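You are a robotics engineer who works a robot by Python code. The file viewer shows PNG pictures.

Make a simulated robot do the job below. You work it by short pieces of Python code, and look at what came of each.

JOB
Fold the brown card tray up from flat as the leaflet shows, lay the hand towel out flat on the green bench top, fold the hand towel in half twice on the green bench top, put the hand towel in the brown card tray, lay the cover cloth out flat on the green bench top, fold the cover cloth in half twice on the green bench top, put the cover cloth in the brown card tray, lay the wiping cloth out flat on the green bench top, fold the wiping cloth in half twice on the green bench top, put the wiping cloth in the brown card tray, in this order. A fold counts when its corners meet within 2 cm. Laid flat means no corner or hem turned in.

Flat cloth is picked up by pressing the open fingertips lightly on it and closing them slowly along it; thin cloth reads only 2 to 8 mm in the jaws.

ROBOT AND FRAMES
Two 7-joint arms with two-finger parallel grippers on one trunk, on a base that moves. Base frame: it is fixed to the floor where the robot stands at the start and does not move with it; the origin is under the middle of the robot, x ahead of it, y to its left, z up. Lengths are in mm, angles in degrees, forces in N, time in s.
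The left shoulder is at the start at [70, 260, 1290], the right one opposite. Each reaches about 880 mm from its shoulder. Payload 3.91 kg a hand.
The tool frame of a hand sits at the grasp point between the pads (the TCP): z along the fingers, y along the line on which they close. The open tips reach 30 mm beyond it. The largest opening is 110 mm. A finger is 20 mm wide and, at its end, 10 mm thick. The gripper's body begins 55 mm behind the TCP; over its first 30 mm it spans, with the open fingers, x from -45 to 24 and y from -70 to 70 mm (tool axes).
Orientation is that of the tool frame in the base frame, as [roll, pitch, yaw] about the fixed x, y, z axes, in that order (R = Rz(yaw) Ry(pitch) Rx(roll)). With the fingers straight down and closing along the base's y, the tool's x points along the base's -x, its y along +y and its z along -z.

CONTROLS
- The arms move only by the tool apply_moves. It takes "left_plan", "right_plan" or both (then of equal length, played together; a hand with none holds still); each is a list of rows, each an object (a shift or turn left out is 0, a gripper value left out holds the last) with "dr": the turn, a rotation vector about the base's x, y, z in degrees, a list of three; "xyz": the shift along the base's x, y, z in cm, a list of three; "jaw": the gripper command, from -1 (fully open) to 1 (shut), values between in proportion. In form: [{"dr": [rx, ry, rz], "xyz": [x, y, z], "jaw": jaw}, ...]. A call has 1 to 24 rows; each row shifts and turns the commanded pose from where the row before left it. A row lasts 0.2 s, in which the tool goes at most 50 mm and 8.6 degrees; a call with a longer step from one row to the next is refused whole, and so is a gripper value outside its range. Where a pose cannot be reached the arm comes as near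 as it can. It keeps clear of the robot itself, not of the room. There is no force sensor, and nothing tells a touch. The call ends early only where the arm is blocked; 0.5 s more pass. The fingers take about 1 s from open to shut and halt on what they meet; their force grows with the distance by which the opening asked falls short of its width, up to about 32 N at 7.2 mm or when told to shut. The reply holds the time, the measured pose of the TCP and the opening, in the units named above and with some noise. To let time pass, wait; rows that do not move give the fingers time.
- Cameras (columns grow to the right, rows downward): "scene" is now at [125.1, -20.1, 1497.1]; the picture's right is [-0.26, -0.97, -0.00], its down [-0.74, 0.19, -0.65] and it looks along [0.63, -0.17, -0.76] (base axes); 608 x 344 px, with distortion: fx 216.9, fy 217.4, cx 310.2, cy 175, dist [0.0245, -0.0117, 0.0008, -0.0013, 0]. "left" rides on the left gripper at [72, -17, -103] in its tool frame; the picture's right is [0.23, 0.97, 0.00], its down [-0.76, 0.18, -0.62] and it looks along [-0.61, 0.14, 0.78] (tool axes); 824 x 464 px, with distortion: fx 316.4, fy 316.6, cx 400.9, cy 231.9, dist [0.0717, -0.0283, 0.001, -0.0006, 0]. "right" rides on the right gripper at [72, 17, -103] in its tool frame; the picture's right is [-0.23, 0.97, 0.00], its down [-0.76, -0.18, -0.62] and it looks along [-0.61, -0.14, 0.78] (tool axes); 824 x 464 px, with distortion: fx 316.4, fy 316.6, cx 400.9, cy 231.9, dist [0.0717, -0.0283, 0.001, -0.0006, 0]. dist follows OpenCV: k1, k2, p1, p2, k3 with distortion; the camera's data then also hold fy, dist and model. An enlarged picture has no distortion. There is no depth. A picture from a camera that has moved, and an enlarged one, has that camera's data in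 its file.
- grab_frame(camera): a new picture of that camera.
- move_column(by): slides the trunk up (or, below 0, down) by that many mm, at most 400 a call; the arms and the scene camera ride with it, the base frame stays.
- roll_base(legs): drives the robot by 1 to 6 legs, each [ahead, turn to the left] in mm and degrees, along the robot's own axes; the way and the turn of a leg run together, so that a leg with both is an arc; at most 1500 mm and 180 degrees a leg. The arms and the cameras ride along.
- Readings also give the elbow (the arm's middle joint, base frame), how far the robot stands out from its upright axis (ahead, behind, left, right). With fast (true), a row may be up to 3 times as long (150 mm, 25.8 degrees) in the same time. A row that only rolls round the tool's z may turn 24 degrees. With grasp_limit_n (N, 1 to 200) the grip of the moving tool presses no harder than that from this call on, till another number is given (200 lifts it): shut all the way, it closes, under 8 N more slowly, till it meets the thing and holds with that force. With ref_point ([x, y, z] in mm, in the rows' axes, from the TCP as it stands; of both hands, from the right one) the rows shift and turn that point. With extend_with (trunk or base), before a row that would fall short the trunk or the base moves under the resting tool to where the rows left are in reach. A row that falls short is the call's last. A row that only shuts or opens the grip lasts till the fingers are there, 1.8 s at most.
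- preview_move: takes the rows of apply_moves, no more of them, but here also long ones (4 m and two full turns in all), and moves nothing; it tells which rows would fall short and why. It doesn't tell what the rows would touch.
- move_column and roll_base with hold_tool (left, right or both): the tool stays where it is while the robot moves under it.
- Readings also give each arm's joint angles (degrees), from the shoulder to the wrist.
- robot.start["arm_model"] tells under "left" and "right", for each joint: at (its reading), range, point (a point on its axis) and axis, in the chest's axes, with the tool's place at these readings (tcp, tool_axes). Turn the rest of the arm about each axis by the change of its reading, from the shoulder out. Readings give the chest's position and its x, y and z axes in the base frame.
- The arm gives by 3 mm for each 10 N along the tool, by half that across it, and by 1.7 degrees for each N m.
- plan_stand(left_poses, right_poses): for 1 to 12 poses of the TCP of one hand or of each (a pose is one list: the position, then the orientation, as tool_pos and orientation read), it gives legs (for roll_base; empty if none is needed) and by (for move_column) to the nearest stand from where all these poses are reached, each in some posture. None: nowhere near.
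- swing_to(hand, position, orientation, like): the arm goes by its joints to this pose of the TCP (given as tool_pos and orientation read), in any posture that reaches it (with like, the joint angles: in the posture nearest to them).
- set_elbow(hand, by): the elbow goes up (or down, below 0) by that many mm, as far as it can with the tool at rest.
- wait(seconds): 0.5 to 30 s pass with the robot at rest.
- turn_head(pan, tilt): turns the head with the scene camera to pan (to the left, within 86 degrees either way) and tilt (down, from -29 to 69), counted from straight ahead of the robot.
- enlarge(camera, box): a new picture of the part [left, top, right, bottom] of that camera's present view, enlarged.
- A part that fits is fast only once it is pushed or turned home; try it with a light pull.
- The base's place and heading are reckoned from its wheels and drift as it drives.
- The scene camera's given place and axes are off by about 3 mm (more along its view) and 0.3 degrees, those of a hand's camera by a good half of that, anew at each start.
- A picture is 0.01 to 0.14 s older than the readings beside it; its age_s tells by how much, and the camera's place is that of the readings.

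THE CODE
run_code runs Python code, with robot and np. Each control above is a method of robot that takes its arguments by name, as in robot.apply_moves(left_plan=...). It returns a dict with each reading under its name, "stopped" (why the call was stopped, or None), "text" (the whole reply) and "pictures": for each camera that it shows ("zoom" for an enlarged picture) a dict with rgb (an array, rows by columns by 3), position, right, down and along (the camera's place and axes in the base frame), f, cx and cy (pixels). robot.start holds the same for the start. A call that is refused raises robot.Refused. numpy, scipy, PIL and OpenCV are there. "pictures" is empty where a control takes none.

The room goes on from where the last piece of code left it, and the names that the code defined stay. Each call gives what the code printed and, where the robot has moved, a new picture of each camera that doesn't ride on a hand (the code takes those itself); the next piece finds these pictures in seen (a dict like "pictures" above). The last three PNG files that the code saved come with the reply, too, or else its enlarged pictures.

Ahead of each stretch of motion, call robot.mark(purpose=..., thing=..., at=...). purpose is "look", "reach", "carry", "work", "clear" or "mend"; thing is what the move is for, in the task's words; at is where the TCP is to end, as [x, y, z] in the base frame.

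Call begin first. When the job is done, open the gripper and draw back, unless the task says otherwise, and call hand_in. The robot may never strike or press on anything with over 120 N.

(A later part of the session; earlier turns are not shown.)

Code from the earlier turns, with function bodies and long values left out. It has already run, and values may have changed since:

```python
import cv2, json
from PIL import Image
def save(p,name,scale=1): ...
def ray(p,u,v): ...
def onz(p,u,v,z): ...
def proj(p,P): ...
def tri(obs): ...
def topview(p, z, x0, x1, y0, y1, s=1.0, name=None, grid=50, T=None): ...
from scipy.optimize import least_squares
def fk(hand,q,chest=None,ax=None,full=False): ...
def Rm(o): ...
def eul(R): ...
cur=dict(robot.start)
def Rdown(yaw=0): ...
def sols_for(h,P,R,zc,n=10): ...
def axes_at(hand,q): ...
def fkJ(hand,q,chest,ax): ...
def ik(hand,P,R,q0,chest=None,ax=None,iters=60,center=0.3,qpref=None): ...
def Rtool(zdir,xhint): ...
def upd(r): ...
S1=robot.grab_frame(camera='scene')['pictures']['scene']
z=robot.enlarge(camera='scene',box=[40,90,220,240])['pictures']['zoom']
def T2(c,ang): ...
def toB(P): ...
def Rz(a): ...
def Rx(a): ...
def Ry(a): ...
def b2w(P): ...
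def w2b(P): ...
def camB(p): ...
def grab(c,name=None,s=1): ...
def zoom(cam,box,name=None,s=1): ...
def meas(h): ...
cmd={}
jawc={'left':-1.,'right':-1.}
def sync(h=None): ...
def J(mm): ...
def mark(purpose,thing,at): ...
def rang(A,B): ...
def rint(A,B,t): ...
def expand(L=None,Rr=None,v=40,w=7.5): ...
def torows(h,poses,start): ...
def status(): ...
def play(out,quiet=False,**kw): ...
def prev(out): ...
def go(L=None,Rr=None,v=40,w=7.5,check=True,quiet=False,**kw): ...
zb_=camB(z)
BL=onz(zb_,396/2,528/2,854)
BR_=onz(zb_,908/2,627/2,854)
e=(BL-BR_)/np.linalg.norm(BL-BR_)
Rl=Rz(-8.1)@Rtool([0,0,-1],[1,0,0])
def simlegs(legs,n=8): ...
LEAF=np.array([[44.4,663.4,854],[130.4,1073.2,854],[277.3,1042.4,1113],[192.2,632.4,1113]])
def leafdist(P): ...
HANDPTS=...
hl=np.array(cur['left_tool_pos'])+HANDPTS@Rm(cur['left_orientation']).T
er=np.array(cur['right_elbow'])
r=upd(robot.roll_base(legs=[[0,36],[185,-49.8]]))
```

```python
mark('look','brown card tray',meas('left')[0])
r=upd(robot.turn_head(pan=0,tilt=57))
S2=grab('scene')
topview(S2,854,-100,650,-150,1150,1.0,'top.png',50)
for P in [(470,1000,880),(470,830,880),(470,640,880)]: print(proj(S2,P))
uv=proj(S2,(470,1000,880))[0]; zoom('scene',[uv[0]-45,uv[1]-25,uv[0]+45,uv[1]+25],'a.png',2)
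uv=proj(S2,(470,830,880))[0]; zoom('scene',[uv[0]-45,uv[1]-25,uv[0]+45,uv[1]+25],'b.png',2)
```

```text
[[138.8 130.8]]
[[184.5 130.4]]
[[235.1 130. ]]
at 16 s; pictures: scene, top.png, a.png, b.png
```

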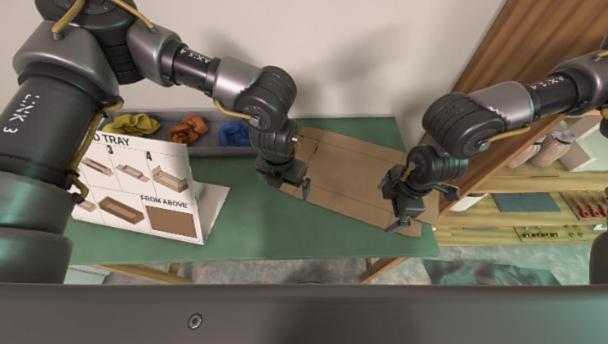

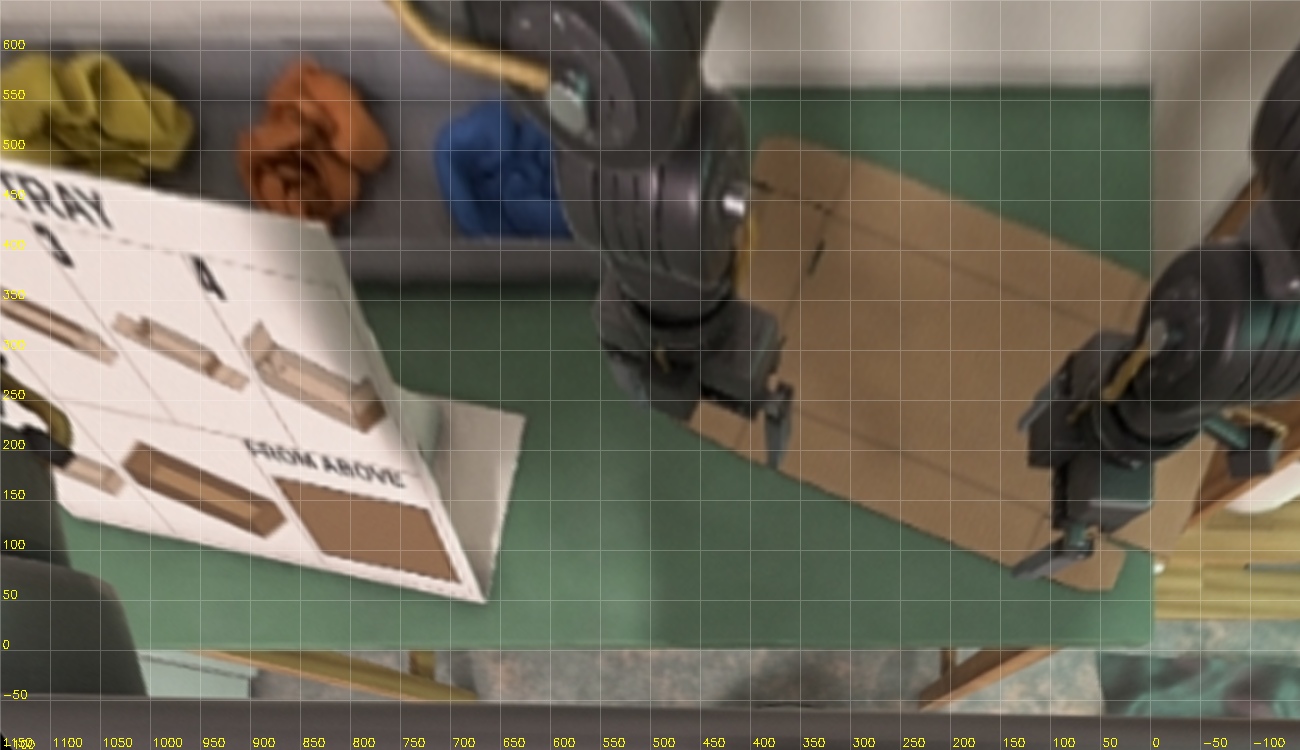

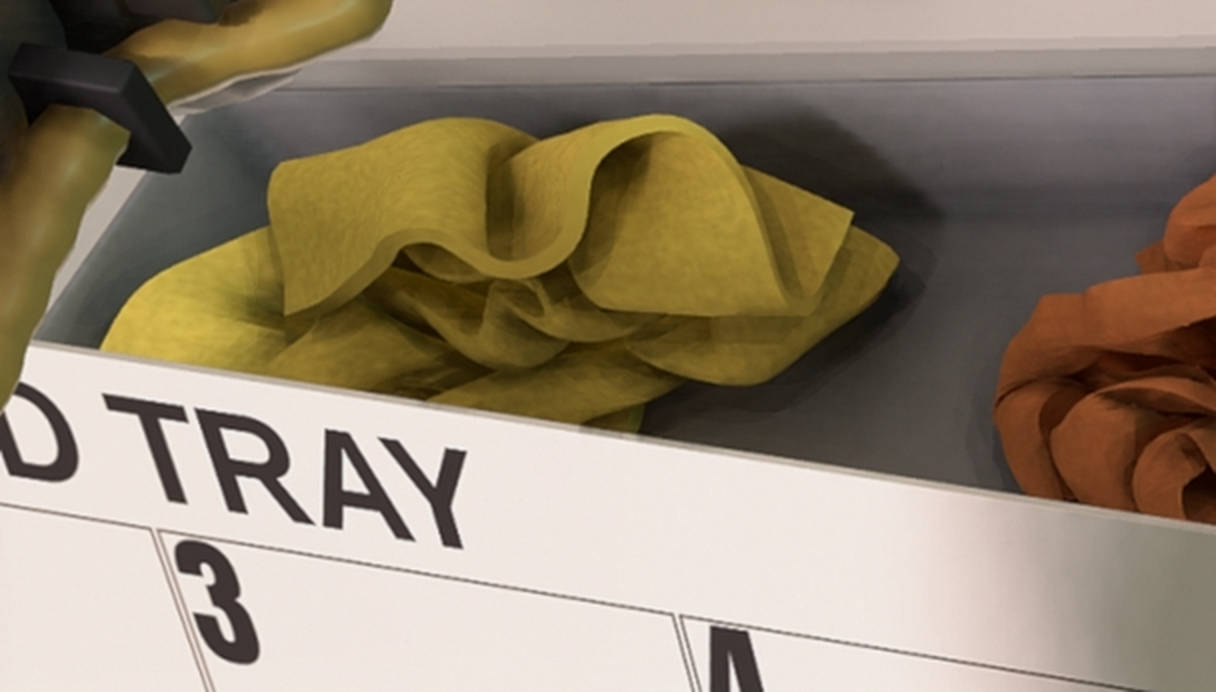

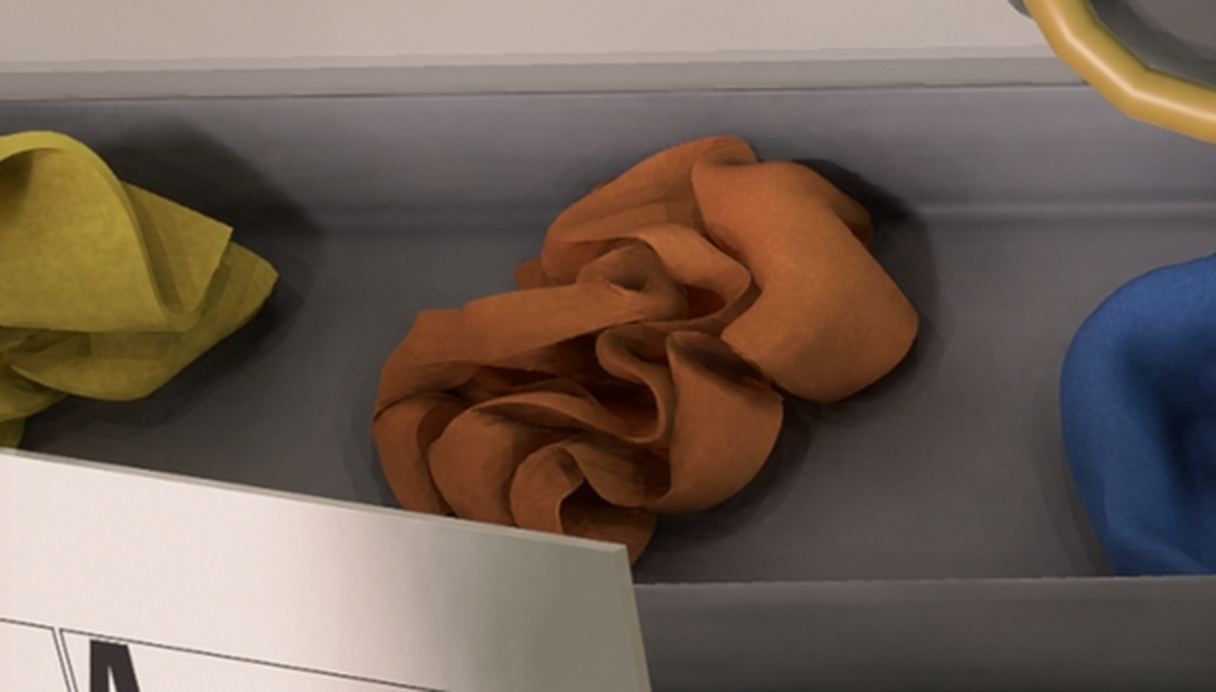

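```python
def play(out,quiet=False,**kw):
    n=len(next(iter(out.values()))); k=int(np.ceil(n/24)); cuts=[round(i*n/k) for i in range(k+1)]
    for a,b in zip(cuts[:-1],cuts[1:]):
        args={h+'_plan':torows(h,x[a:b],cmd[h]) for h,x in out.items()}
        r=upd(robot.apply_moves(**args,**kw))
        for h,x in out.items(): cmd[h]=(x[b-1][0].copy(),x[b-1][1].copy()); jawc[h]=x[b-1][2]
        extra=[k for k in r if k not in robot.start and 'allow a turn' not in k]
        if r['stopped'] or extra:
            print('NOTE',r['stopped'],{k:r[k] for k in extra})
            if r['stopped'] or any('short' in k for k in extra):
                status()
                for h in out: sync(h)
                raise RuntimeError('move stopped')
    if not quiet: status()
    return r
def go(L=None,Rr=None,v=40,w=7.5,check=True,quiet=False,**kw):
    out=expand(L,Rr,v,w)
    if check:
        t=prev(out)
        if 'every row is in reach' not in t or 'short' in t: print('PREVIEW:',t); raise RuntimeError('preview short')
    return play(out,quiet,**kw)
c0=w2b([657.7,-246.5,856]); K={'a':-36.27+14.1}; K['c']=c0+Rz(K['a'])@np.array([1,2,0])
def kp(x,y,z=0): return K['c']+Rz(K['a'])@np.array([x,y,z],float)
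def kR(R): return Rz(K['a'])@R
DOWNF=Rtool([0,0,-1],[1,0,0]); DOWNR=Rtool([0,0,-1],[0,-1,0]); DOWNL=Rtool([0,0,-1],[0,1,0])
print(K)
mark('reach','brown card tray',kp(-25,85,29))
go(L=[dict(p=kp(-25,85,55),R=kR(DOWNF)),dict(p=kp(-25,85,35),v=12)])
for k in range(3): upd(robot.wait(seconds=0.5)) if 0 else None
L3=grab('left','l.png')
for zc in(31,29,27):
    go(L=[dict(p=kp(-25,85,zc))],check=False,quiet=True); print(cmd['left'][0][2],meas('left')[0])
```

```text
{'a': -22.17, 'c': array([282.5, 211.1, 856. ])}
left at [289.8 299.2 891. ] err [-1.6 -0.   0. ] ang 0.3 open 110.0 q [87, -16, -120, 55, -63, 14, -35] elb [ 171.  487. 1250.]
right at [103.7 159.  979.7] err [ 0.  -0.1  0. ] ang 0.0 open 110.1 q [98, 34, -115, 140, -65, -15, 102] elb [ 140.  -87. 1324.]
887.0 [290.6 301.3 885.9]
885.0 [292.3 299.6 885.5]
883.0 [291.8 300.4 883.4]
at 20 s; pictures: scene, l.png
```

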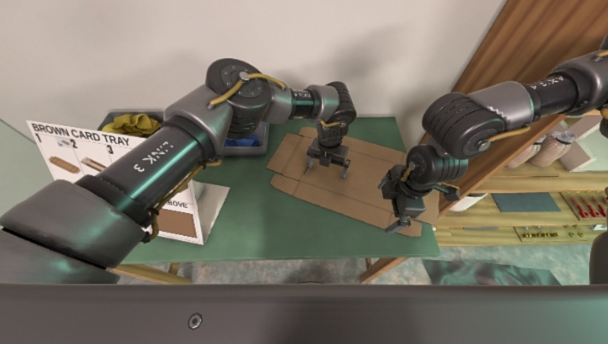

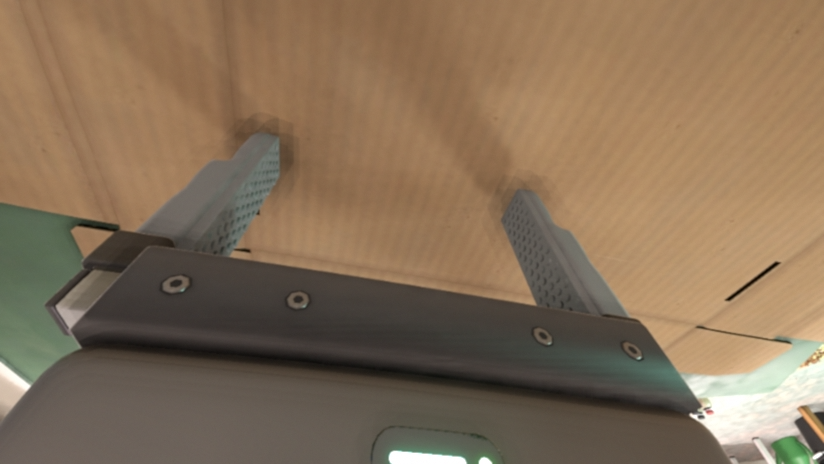

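```python
L4=grab('left','l.png')
ps=np.array([grab('left')['position'] for k in range(6)]); print(ps, L3['position'])
def camdz(pa,pb,zplane,mask=None):
    """how far camera really moved between pa and pb, from card texture on plane z"""
    ga=cv2.cvtColor(pa['rgb'],cv2.COLOR_RGB2GRAY); gb=cv2.cvtColor(pb['rgb'],cv2.COLOR_RGB2GRAY)
    return ga,gb
za=zoom('left',[660,230,824,400],'a.png')
Image.fromarray(np.vstack([L3['rgb'],L4['rgb']])).save('l.png')
```

```text
[[366.6 289.4 987.4]
 [366.6 289.4 987.4]
 [366.6 289.4 987.4]
 [366.6 289.4 987.4]
 [366.6 289.4 987.4]
 [366.6 289.4 987.4]] [365.3 288.2 993.9]
at 20 s; pictures: a.png, l.png
```

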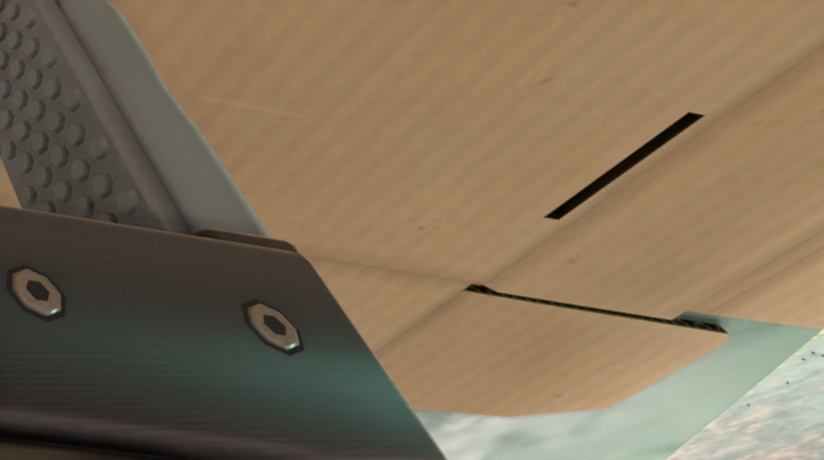

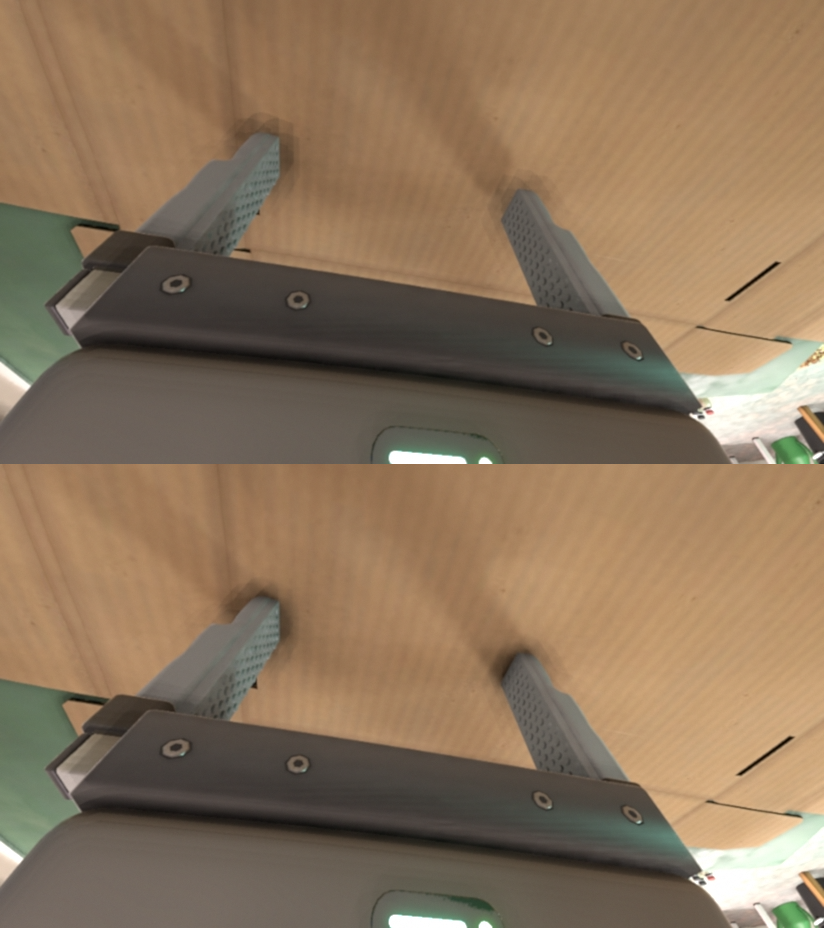

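```python
def track(pa,pb,uvs,win=21):
    ga=cv2.cvtColor(pa['rgb'],cv2.COLOR_RGB2GRAY); gb=cv2.cvtColor(pb['rgb'],cv2.COLOR_RGB2GRAY)
    u0=np.array(uvs,'f4').reshape(-1,1,2)
    u1,s,e=cv2.calcOpticalFlowPyrLK(ga,gb,u0,None,winSize=(win,win),maxLevel=2)
    return u1[:,0]
def camshift(pa,pb,uvs,z,u1=None):
    if u1 is None: u1=track(pa,pb,uvs)
    X=np.array([onz(pa,*u,z) for u in uvs])
    def res(t):
        q=dict(pa); q['position']=pa['position']+t; return (proj(q,X)-u1).ravel()
    s=least_squares(res,np.zeros(3)); return s.x,np.round(s.fun,1),u1
print(camshift(L3,L4,[(778,264),(728,299),(699,327),(76,227),(798,32)],856))
for P,uv in [((-33-1,-151),(778,264)),((-69,-151),(728,299))]:
    print(Rz(-K['a'])@(onz(L3,*uv,856)-K['c']))
```

```text
(array([-7. , -8.5, -8.7]), array([121.2, -84.9, -10.9,  -5.2, -10.2,  -4.4, -31.9,  -8.4, -50.1,
        68.1]), array([[660.9, 352.7],
       [740.2, 309.4],
       [709. , 337.5],
       [ 67.4, 237.3],
       [855.3, -50.7]], dtype=float32))
[ -32.3 -142.6    0. ]
[ -65.  -140.6    0. ]
at 20 s; pictures: none, as the robot has not moved
```

```python
def blank_lines():
    Ls=[]
    for sx in(1,-1):
        Ls.append([(96*sx,-154.5),(96*sx,154.5)]); Ls.append([(159*sx,-154.5),(159*sx,154.5)])
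        for sy in(1,-1):
            Ls.append([(x*sx,y*sy) for x,y in[(159,154.5),(98.5,154.5),(98.5,242),(102,246),(141,246),(152,221),(157,154.5)]])
            Ls.append([(x*sx,y*sy) for x,y in[(97.5,157),(97.5,221),(93.5,221),(90.5,288),(0,288)]])
            Ls.append([(x*sx,y*sy) for x,y in[(33,149),(69,149),(69,153.3),(33,153.3),(33,149)]])
    for sy in(1,-1):
        for y in(157,221,227): Ls.append([(-96,y*sy),(96,y*sy)])
    return Ls
def draw(p,lines,name,s=2,col=(0,255,255)):
    im=cv2.resize(p['rgb'],None,fx=s,fy=s,interpolation=cv2.INTER_CUBIC)
    for Ln in lines:
        Ln=np.array(Ln,float); pts=np.concatenate([np.linspace(a,b,12) for a,b in zip(Ln[:-1],Ln[1:])])
        d=pts-p['position']; cz=d@p['along']; ok=(cz>10)&(np.hypot(d@p['right'],d@p['down'])/np.maximum(cz,1e-3)<1.7)
        uv=(proj(p,pts)+.5)*s-.5
        for i in range(len(uv)-1):
            if ok[i] and ok[i+1]: cv2.line(im,tuple(np.round(uv[i]*16).astype(int).tolist()),tuple(np.round(uv[i+1]*16).astype(int).tolist()),col,1,cv2.LINE_AA,4)
    Image.fromarray(im).save(name)
def blank3(dz=0): return [[kp(x,y,dz) for x,y in Ln] for Ln in blank_lines()]
draw(L4,blank3(0),'a.png'); draw(L4,blank3(-4),'b.png')
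zs=zoom('scene',[255,115,445,245]); draw(zs,blank3(0),'c.png',2)
```

```text
at 20 s; pictures: a.png, b.png, c.png
```

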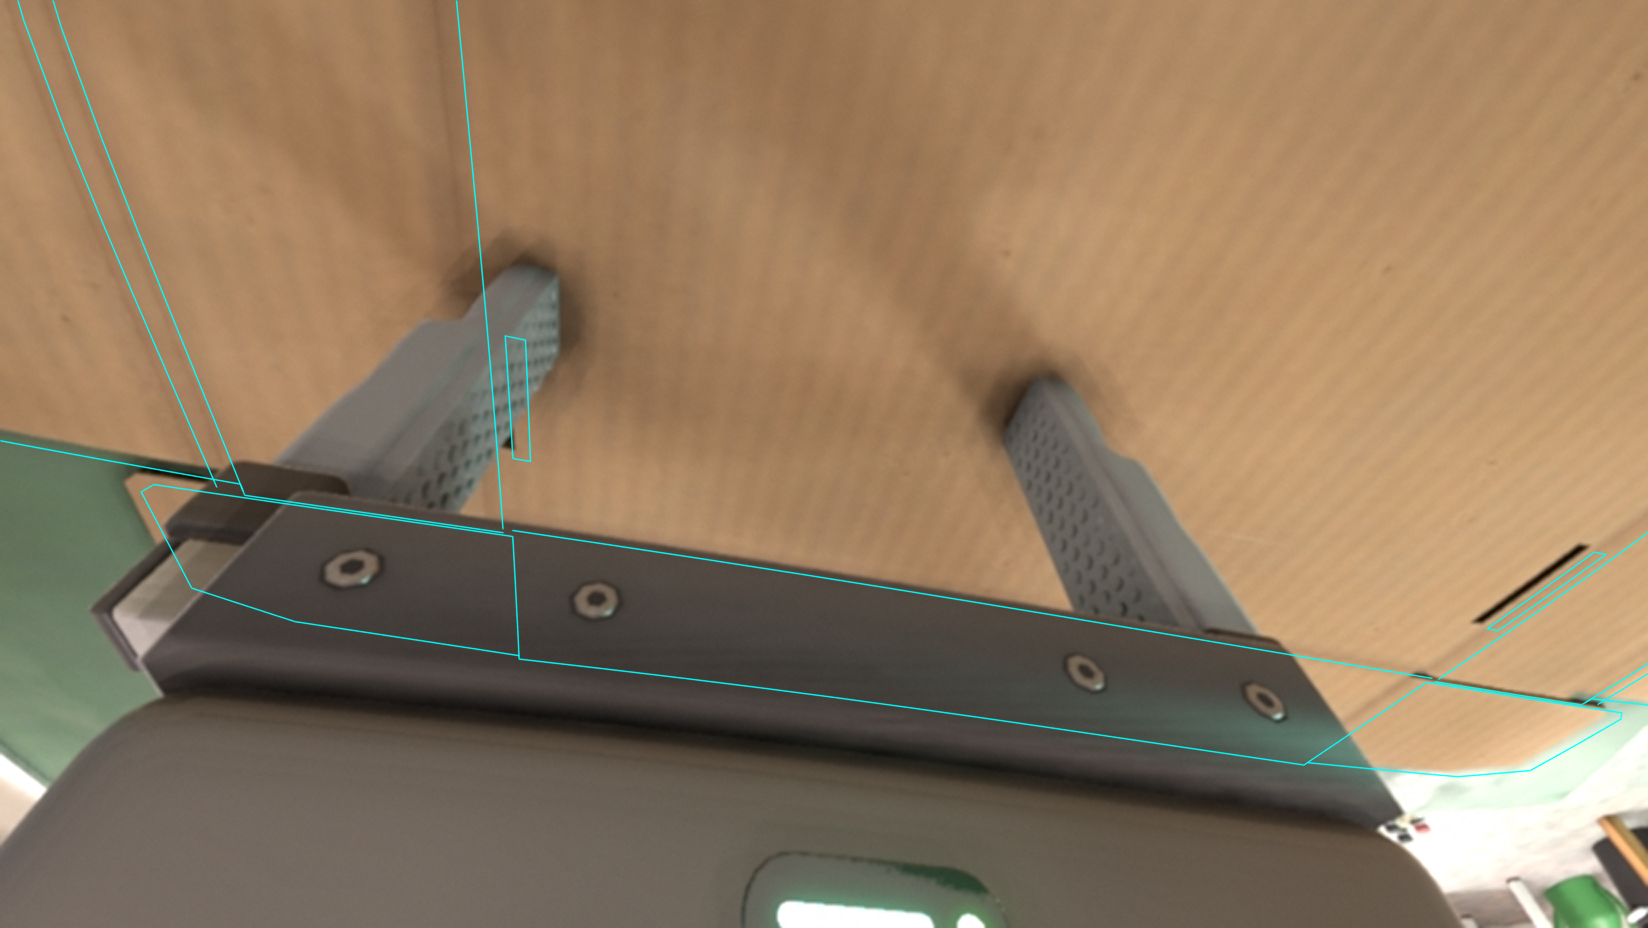

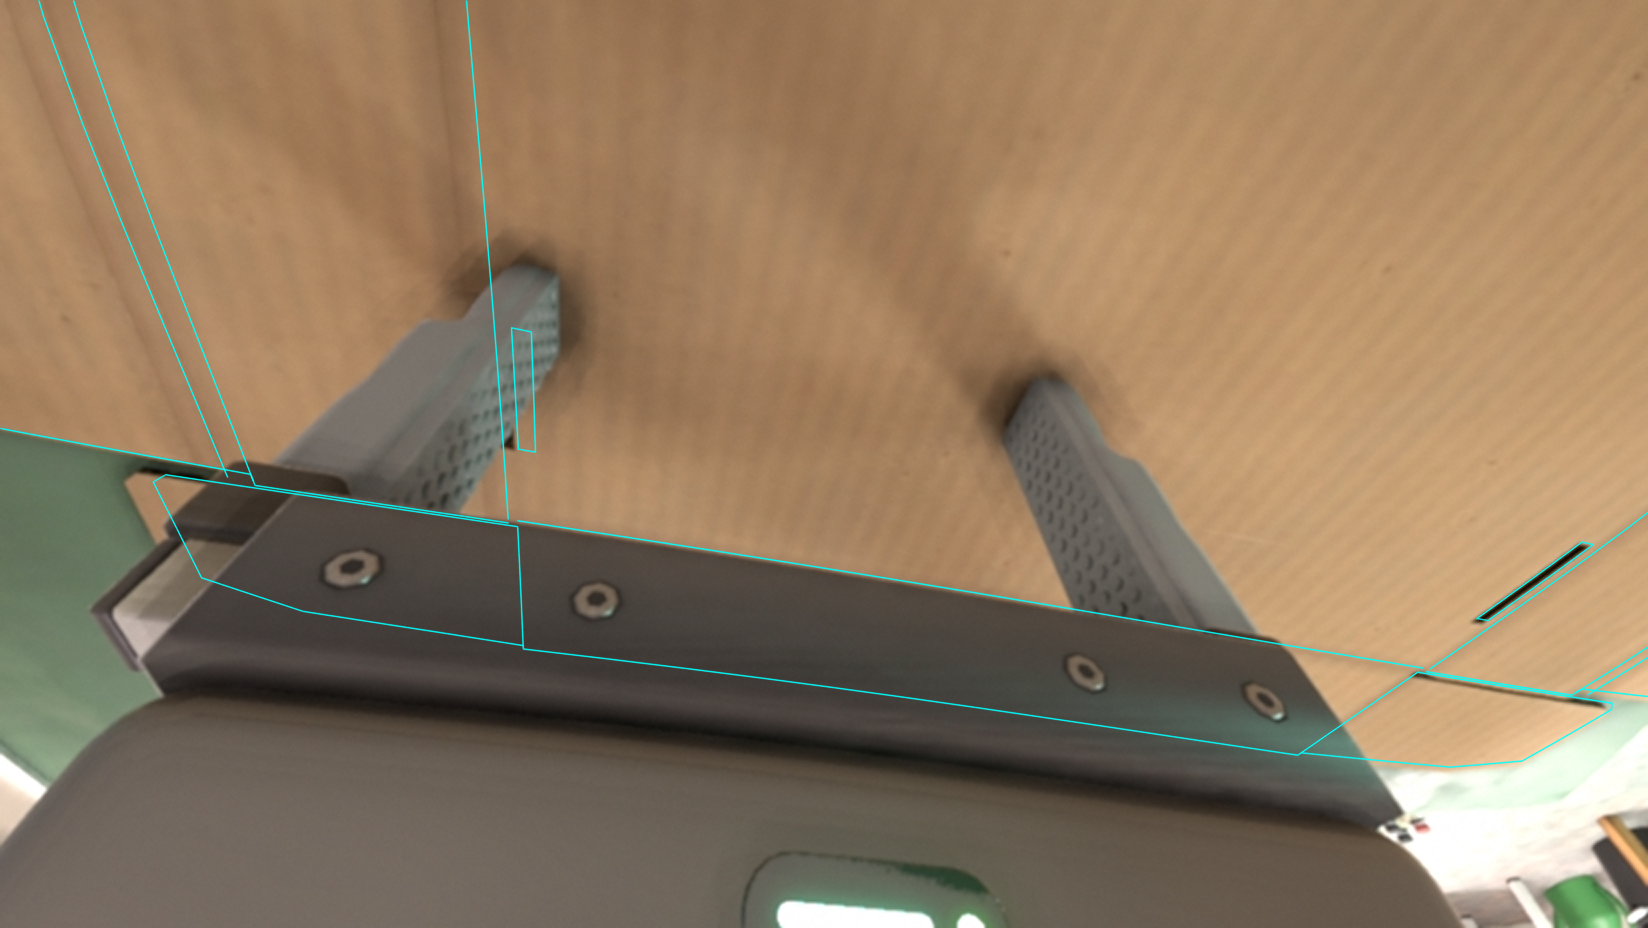

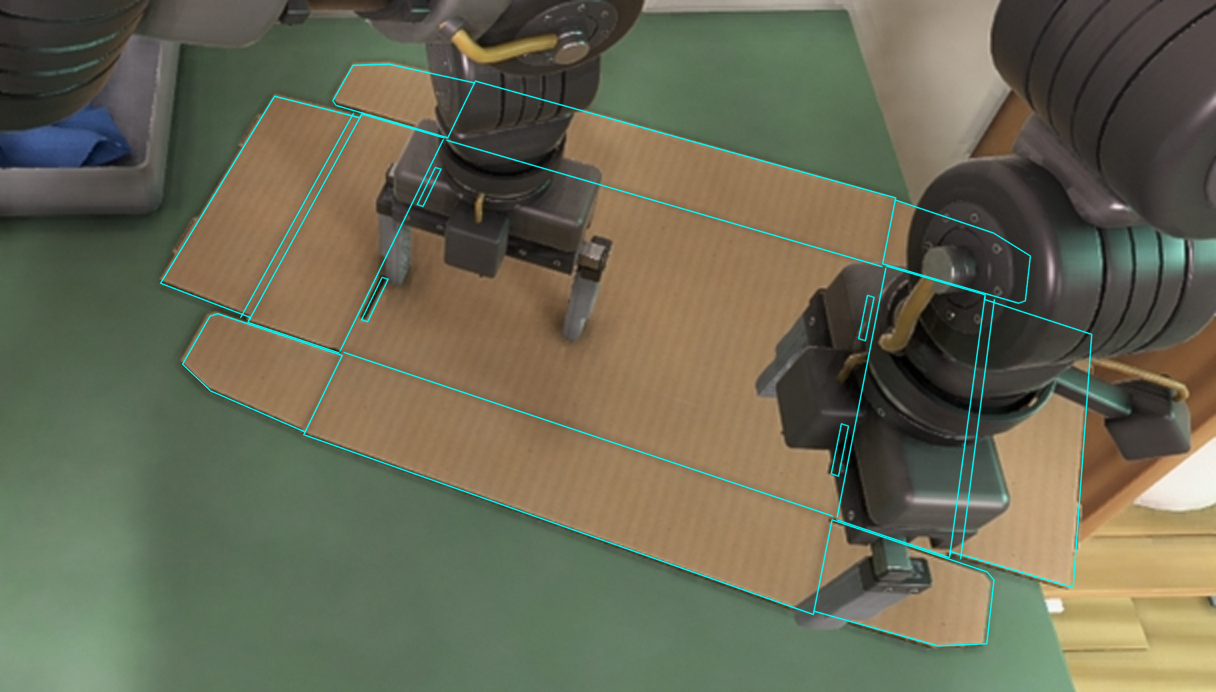

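```python
def track(pa,pb,uvs,win=9,srch=22):
    ga=cv2.cvtColor(pa['rgb'],cv2.COLOR_RGB2GRAY); gb=cv2.cvtColor(pb['rgb'],cv2.COLOR_RGB2GRAY)
    ga=cv2.copyMakeBorder(ga,40,40,40,40,cv2.BORDER_REPLICATE); gb=cv2.copyMakeBorder(gb,40,40,40,40,cv2.BORDER_REPLICATE)
    out=[]
    for u,v in uvs:
        u=int(u)+40;v=int(v)+40
        T=ga[v-win:v+win+1,u-win:u+win+1]; S=gb[v-win-srch:v+win+srch+1,u-win-srch:u+win+srch+1]
        m=cv2.matchTemplate(S,T,cv2.TM_CCOEFF_NORMED); j,i=np.unravel_index(m.argmax(),m.shape)
        di=dj=0
        if 0<i<2*srch and 0<j<2*srch:
            di=.5*(m[j,i-1]-m[j,i+1])/(m[j,i-1]-2*m[j,i]+m[j,i+1]); dj=.5*(m[j-1,i]-m[j+1,i])/(m[j-1,i]-2*m[j,i]+m[j+1,i])
        out.append((u-40+i-srch+di,v-40+j-srch+dj))
    return np.array(out)
print(camshift(L3,L4,[(778,264),(728,299),(699,327),(74,227)],856))
```

```text
(array([ 0.9,  1.2, -7.8]), array([-0.6,  0.3,  0.2, -0.5,  0.7,  0.1, -0.1,  0. ]), array([[792.2, 274.2],
       [739.2, 310.1],
       [708.2, 337.4],
       [ 65.6, 237.4]]))
at 20 s; pictures: none, as the robot has not moved
```

```python
go(L=[dict(d=[0,0,-3])],check=False)
L5=grab('left')
print(L5['position']-L4['position'],camshift(L4,L5,[(792,274),(739,310),(708,337),(66,237)],854))
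```

```text
left at [291.7 300.3 883.3] err [0.3 1.1 3.3] ang 0.3 open 109.9 q [86, -17, -121, 54, -63, 14, -36] elb [ 167.  484. 1244.]
right at [102.3 160.6 978.9] err [-1.4  1.4 -0.8] ang 0.1 open 110.1 q [98, 34, -115, 140, -65, -15, 101] elb [ 140.  -87. 1324.]
[-1.   0.2 -1.1] (array([ 0.2,  0.3, -0.5]), array([-0. , -0.4, -0.2, -0.4,  0.4, -0.5, -0.1,  1. ]), array([[793.1, 275.1],
       [740.1, 311.1],
       [708.4, 338.2],
       [ 66.1, 236.8]]))
at 20 s; pictures: scene
```

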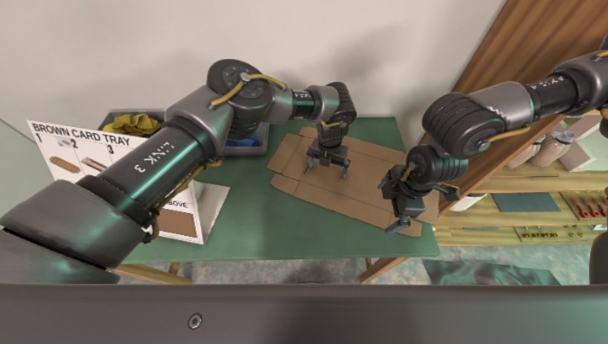

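```python
ZC={'left':852.8,'right':852.8}
K0=dict(K); K={'a':0.0,'c':np.array([185,215,852.8])}
pL=kp(-25,85,27.2)
Rn=Ry(-3)@DOWNR; print(Rn[:,2])
mark('carry','brown card tray',pL)
go(L=[dict(p=pL,R=DOWNF,v=14)],Rr=[dict(p=kp(-112,-90,62),R=Rn)])
zs=zoom('scene',[245,125,455,275]); draw(zs,blank3(2),'c.png',2)
R3=grab('right'); draw(R3,blank3(0),'r.png')
```

```text
[ 0.1  0.  -1. ]
left at [160.1 302.  883.1] err [0.1 2.  3.1] ang 0.2 open 109.8 q [83, -10, -110, 88, -71, -6, 10] elb [ 181.  520. 1228.]
right at [ 72.5 124.9 914.5] err [-0.5 -0.1 -0.3] ang 0.2 open 110.1 q [89, 31, -122, 139, -69, -27, 103] elb [ 147.  -74. 1266.]
at 23 s; pictures: scene, c.png, r.png
```

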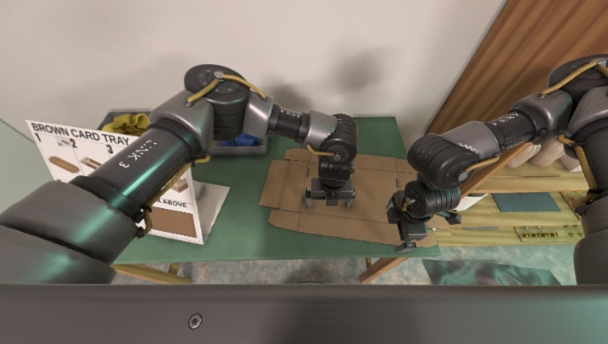

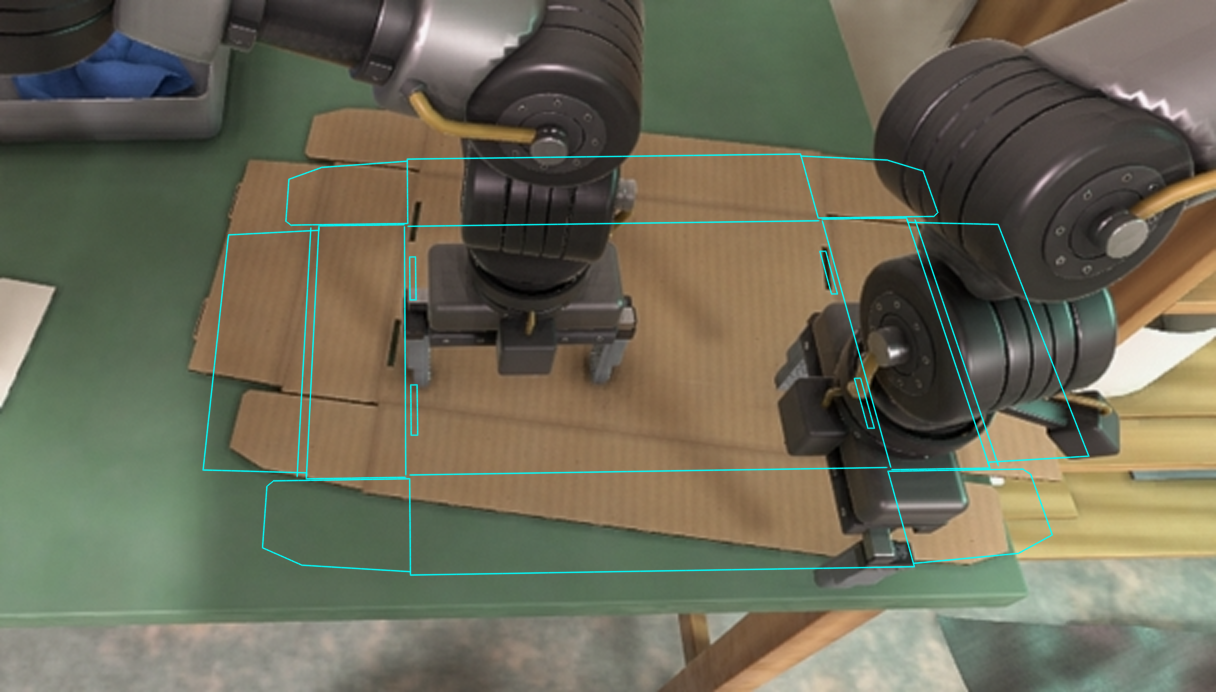

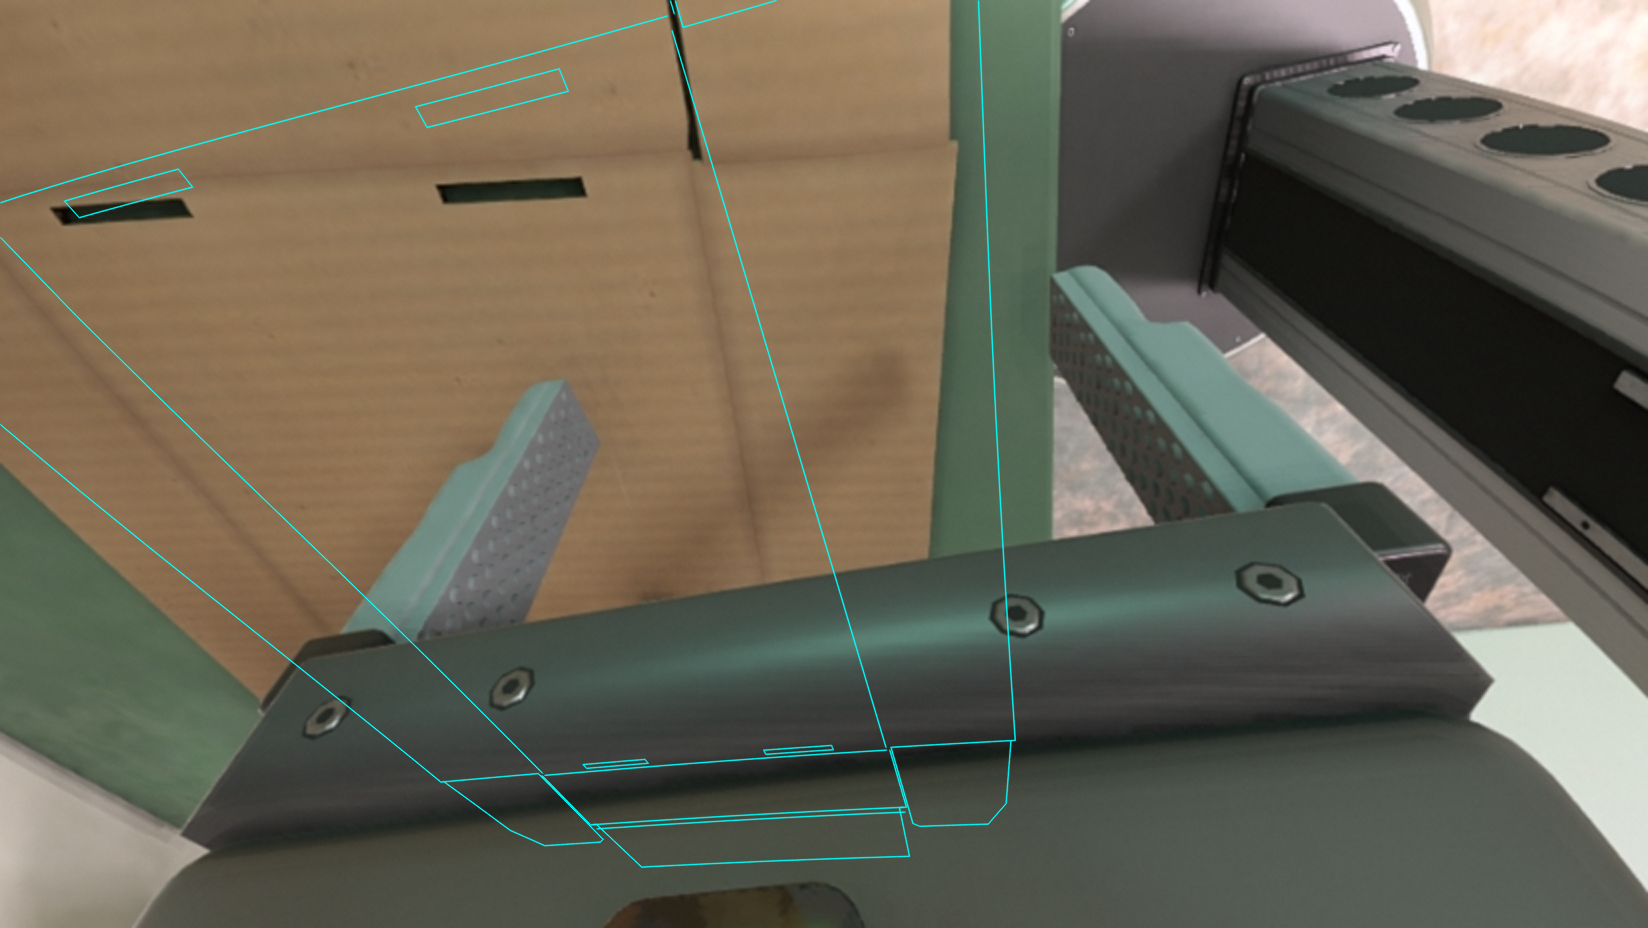

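```python
def fitK(obs,z=None,K0=None,free_z=False):
    """obs: list of (pic,(u,v),(x,y,zrel))"""
    K0=K0 or K
    def res(t):
        c=np.array([t[0],t[1],t[3] if free_z else (z if z is not None else K0['c'][2])])
        return np.concatenate([ (lambda o,d,X:(X-o)-d*((X-o)@d))(*ray(p,*uv),c+Rz(t[2])@np.array(list(x)+[0]*(3-len(x)),float)) for p,uv,x in obs])
    s=least_squares(res,[K0['c'][0],K0['c'][1],K0['a'],K0['c'][2]])
    print('fit',s.x.round(1),'res',np.linalg.norm(s.fun.reshape(-1,3),axis=1).round(1))
    return {'a':s.x[2],'c':np.array([s.x[0],s.x[1],s.x[3] if free_z else (z if z is not None else K0['c'][2])])}
h2=lambda u,v:((u+.5)/2-.5,(v+.5)/2-.5)
o_s=[(zs,h2(189,369),(-90.5,288)),(zs,h2(249,160),(90.5,288)),(zs,h2(377,405),(-98,154.5)),(zs,h2(362,491),(-159,154.5)),(zs,h2(829,214),(98,-154.5)),(zs,h2(1062,478),(-90.5,-288)),(zs,h2(394,343),(-51,151)),(zs,h2(416,221),(51,151))]
Ks=fitK(o_s,free_z=True)
o_r=[(R3,h2(957,142),(-159,-154.5)),(R3,h2(696,158),(-98,-154.5)),(R3,h2(584,187),(-69,-151)),(R3,h2(440,194),(-33,-151)),(R3,h2(186,208),(33,-151)),(R3,h2(57,217),(69,-151))]
Kr=fitK(o_r,free_z=True)
K=Ks
for h in('left','right'): print(h,Rz(-K['a'])@(cmd[h][0]-K['c']))
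```

```text
fit [210.9 221.8  -8.7 856.9] res [0.9 0.7 1.5 1.4 1.8 1.1 0.9 0.5]
fit [211.5 224.1  -8.4 854.3] res [0.3 0.8 0.5 0.2 0.1 0.1]
left [-62.1  69.6  23.1]
right [-121.7 -116.5   57.9]
at 23 s; pictures: none, as the robot has not moved
```

```python
K={'a':-8.5,'c':np.array([211.3,223,853.])}
mark('reach','brown card tray',kp(-111,-85,33))
go(L=[dict(d=[0,0,10]),dict(p=kp(0,75,37),R=kR(DOWNF),v=25),dict(p=kp(0,75,24),v=7)],
   Rr=[dict(p=kp(-111,-85,55),R=kR(Rn)),dict(p=kp(-111,-85,42)),dict(p=kp(-111,-85,35))])
R4=grab('right'); draw(R4,blank3(1),'r.png')
zoom('right',[440,60,600,220],'a.png')
```

```text
left at [222.  299.2 883.9] err [-0.4  2.   6.9] ang 0.3 open 109.9 q [85, -12, -113, 74, -67, 1, -10] elb [ 182.  512. 1237.]
right at [ 88.4 155.6 887.8] err [-0.6  0.3 -0.2] ang 0.2 open 110.1 q [86, 26, -122, 132, -67, -27, 110] elb [ 158.  -42. 1246.]
at 25 s; pictures: scene, r.png, a.png
```

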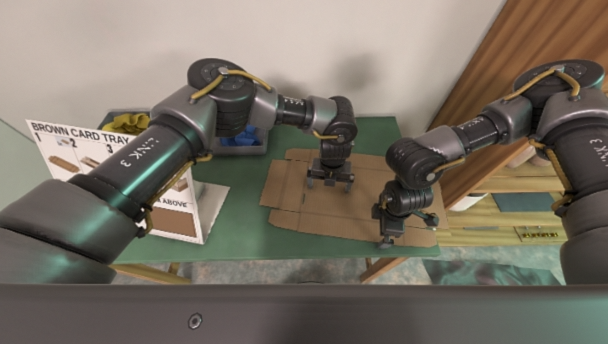

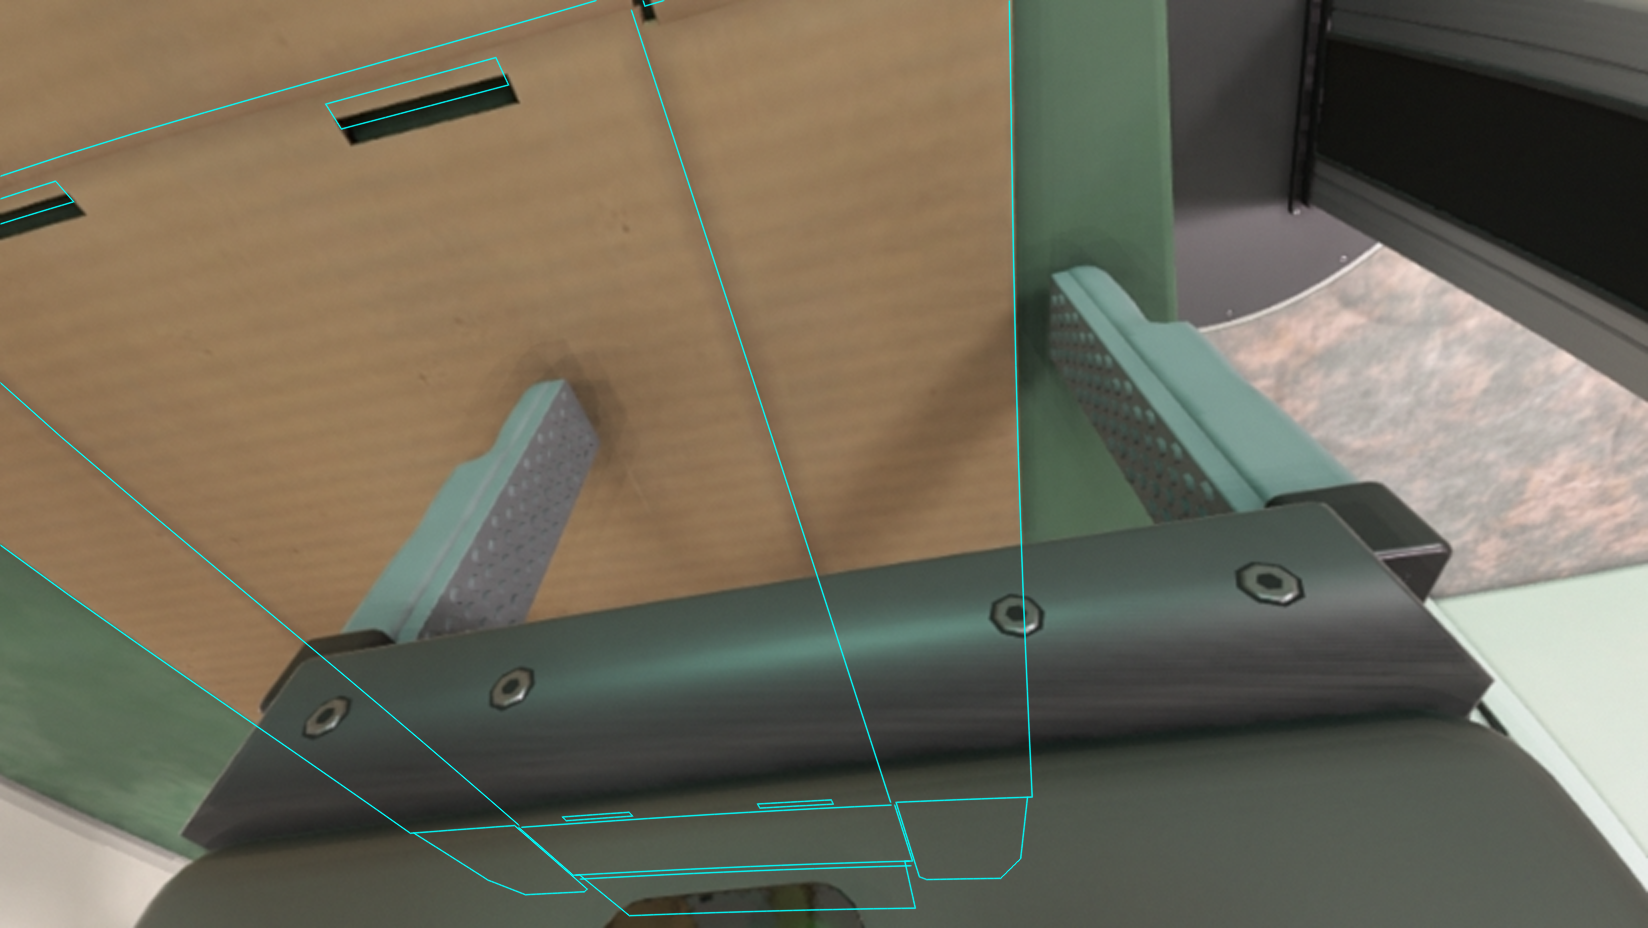

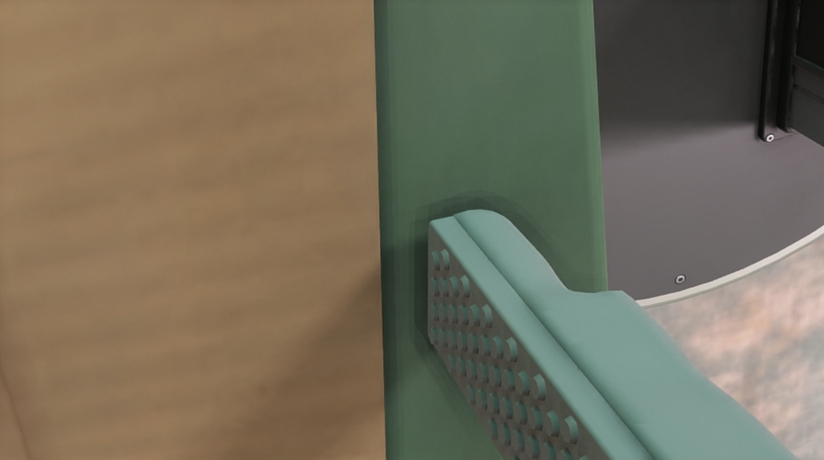

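```python
go(Rr=[dict(d=[0,0,-4.3])],check=False)
R5=grab('right')
print(R5['position']-R4['position'],camshift(R4,R5,[(256,44),(172,66),(38,102),(312,114)],853))
zoom('right',[440,60,600,220],'a.png')
```

```text
left at [222.  299.2 883.9] err [-0.4  2.   6.9] ang 0.3 open 109.9 q [85, -12, -113, 74, -67, 1, -10] elb [ 182.  512. 1237.]
right at [ 87.4 155.2 883.4] err [-1.5 -0.2 -0.3] ang 0.1 open 110.1 q [86, 26, -122, 131, -67, -27, 110] elb [ 160.  -42. 1239.]
[ 0.1 -2.3 -4.9] (array([-0.3,  0.3, -4.3]), array([-0.1, -0.1, -0.1, -0.1,  0.1,  0.1,  0.1,  0. ]), array([[250.1,  45.5],
       [164. ,  68.1],
       [ 27.5, 104.8],
       [308.1, 117. ]]))
at 25 s; pictures: scene, a.png
```

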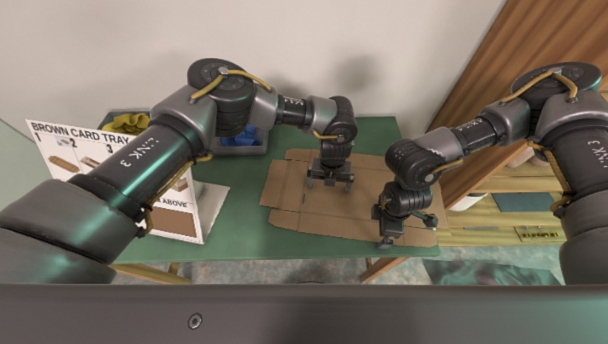

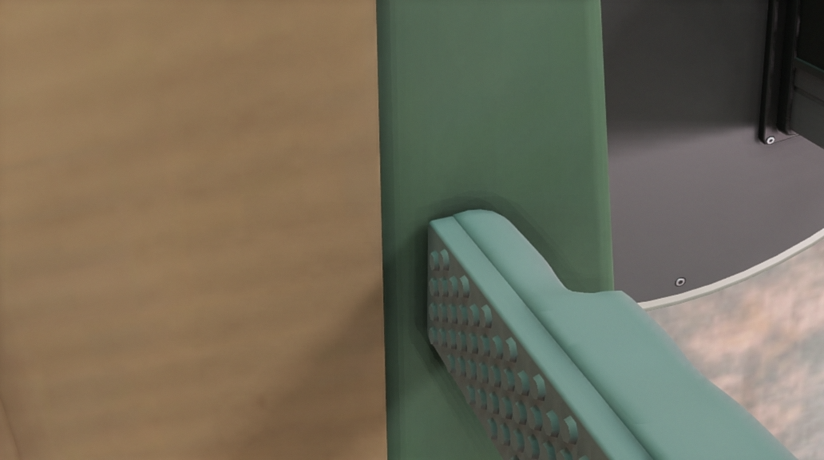

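```python
go(Rr=[dict(d=[0,0,-1.5])],check=False)
R6=grab('right')
print(R6['position']-R5['position'],camshift(R5,R6,[(250,45),(164,68),(28,105),(308,117)],853))
zoom('right',[440,60,600,220],'a.png')
```

```text
left at [222.  299.2 883.9] err [-0.4  2.   6.9] ang 0.3 open 109.9 q [85, -12, -113, 74, -67, 1, -10] elb [ 182.  512. 1237.]
right at [ 87.4 155.2 883.3] err [-1.5 -0.2  1.1] ang 0.1 open 109.6 q [86, 26, -122, 131, -67, -27, 110] elb [ 160.  -42. 1239.]
[-0.1 -0.  -0.1] (array([-0. , -0. ,  0.1]), array([-0. ,  0.1,  0. , -0. , -0. , -0. ,  0. , -0. ]), array([[250.1,  45. ],
       [164.1,  68.1],
       [ 28.2, 105.1],
       [308. , 117.1]]))
at 25 s; pictures: scene, a.png
```

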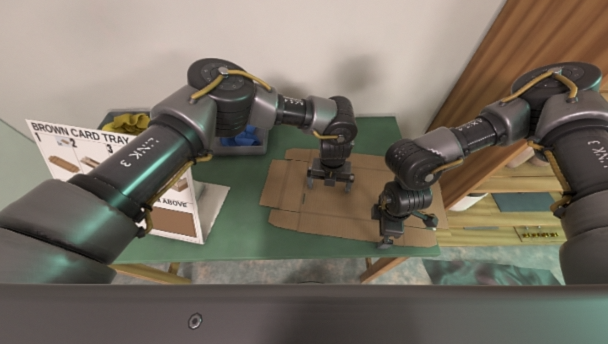

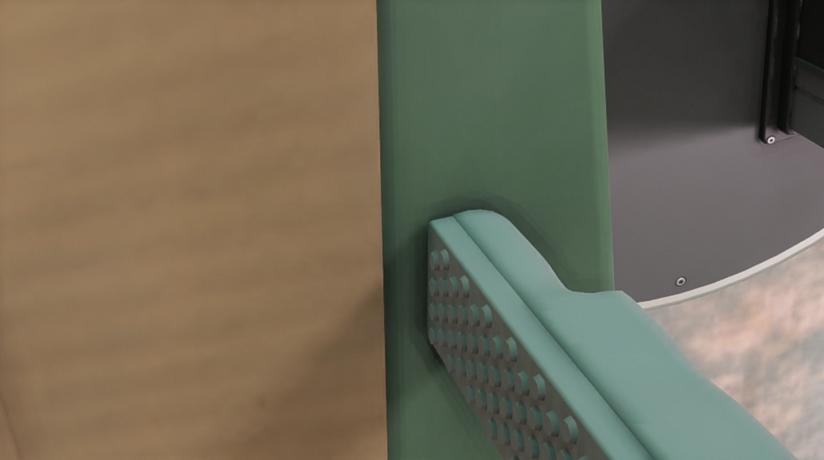

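```python
mark('work','brown card tray',kp(-96,-85,55))
go(Rr=[dict(d=[0,0,0.6],j=1,n=3)],check=False,grasp_limit_n=4)
R7=grab('right'); draw(R7,blank3(1),'r.png')
print(camshift(R6,R7,[(250,45),(164,68),(28,105),(308,117)],853))
```

```text
left at [222.3 299.  883.9] err [-0.1  1.8  6.9] ang 0.4 open 110.0 q [85, -12, -113, 74, -67, 1, -10] elb [ 179.  513. 1236.]
right at [ 87.  154.1 882.9] err [-2.  -1.2  0.1] ang 0.4 open 73.6 q [86, 26, -122, 131, -67, -27, 110] elb [ 161.  -43. 1240.]
(array([  9.6,  -2.4, -20. ]), array([-0.3,  0.4, 11.9,  0.7, -7.6, -0.9, -6. , -0.5]), array([[253.8,  52.2],
       [142. ,  78. ],
       [  8.7, 121.1],
       [325. , 134. ]]))
at 31 s; pictures: scene, r.png
```

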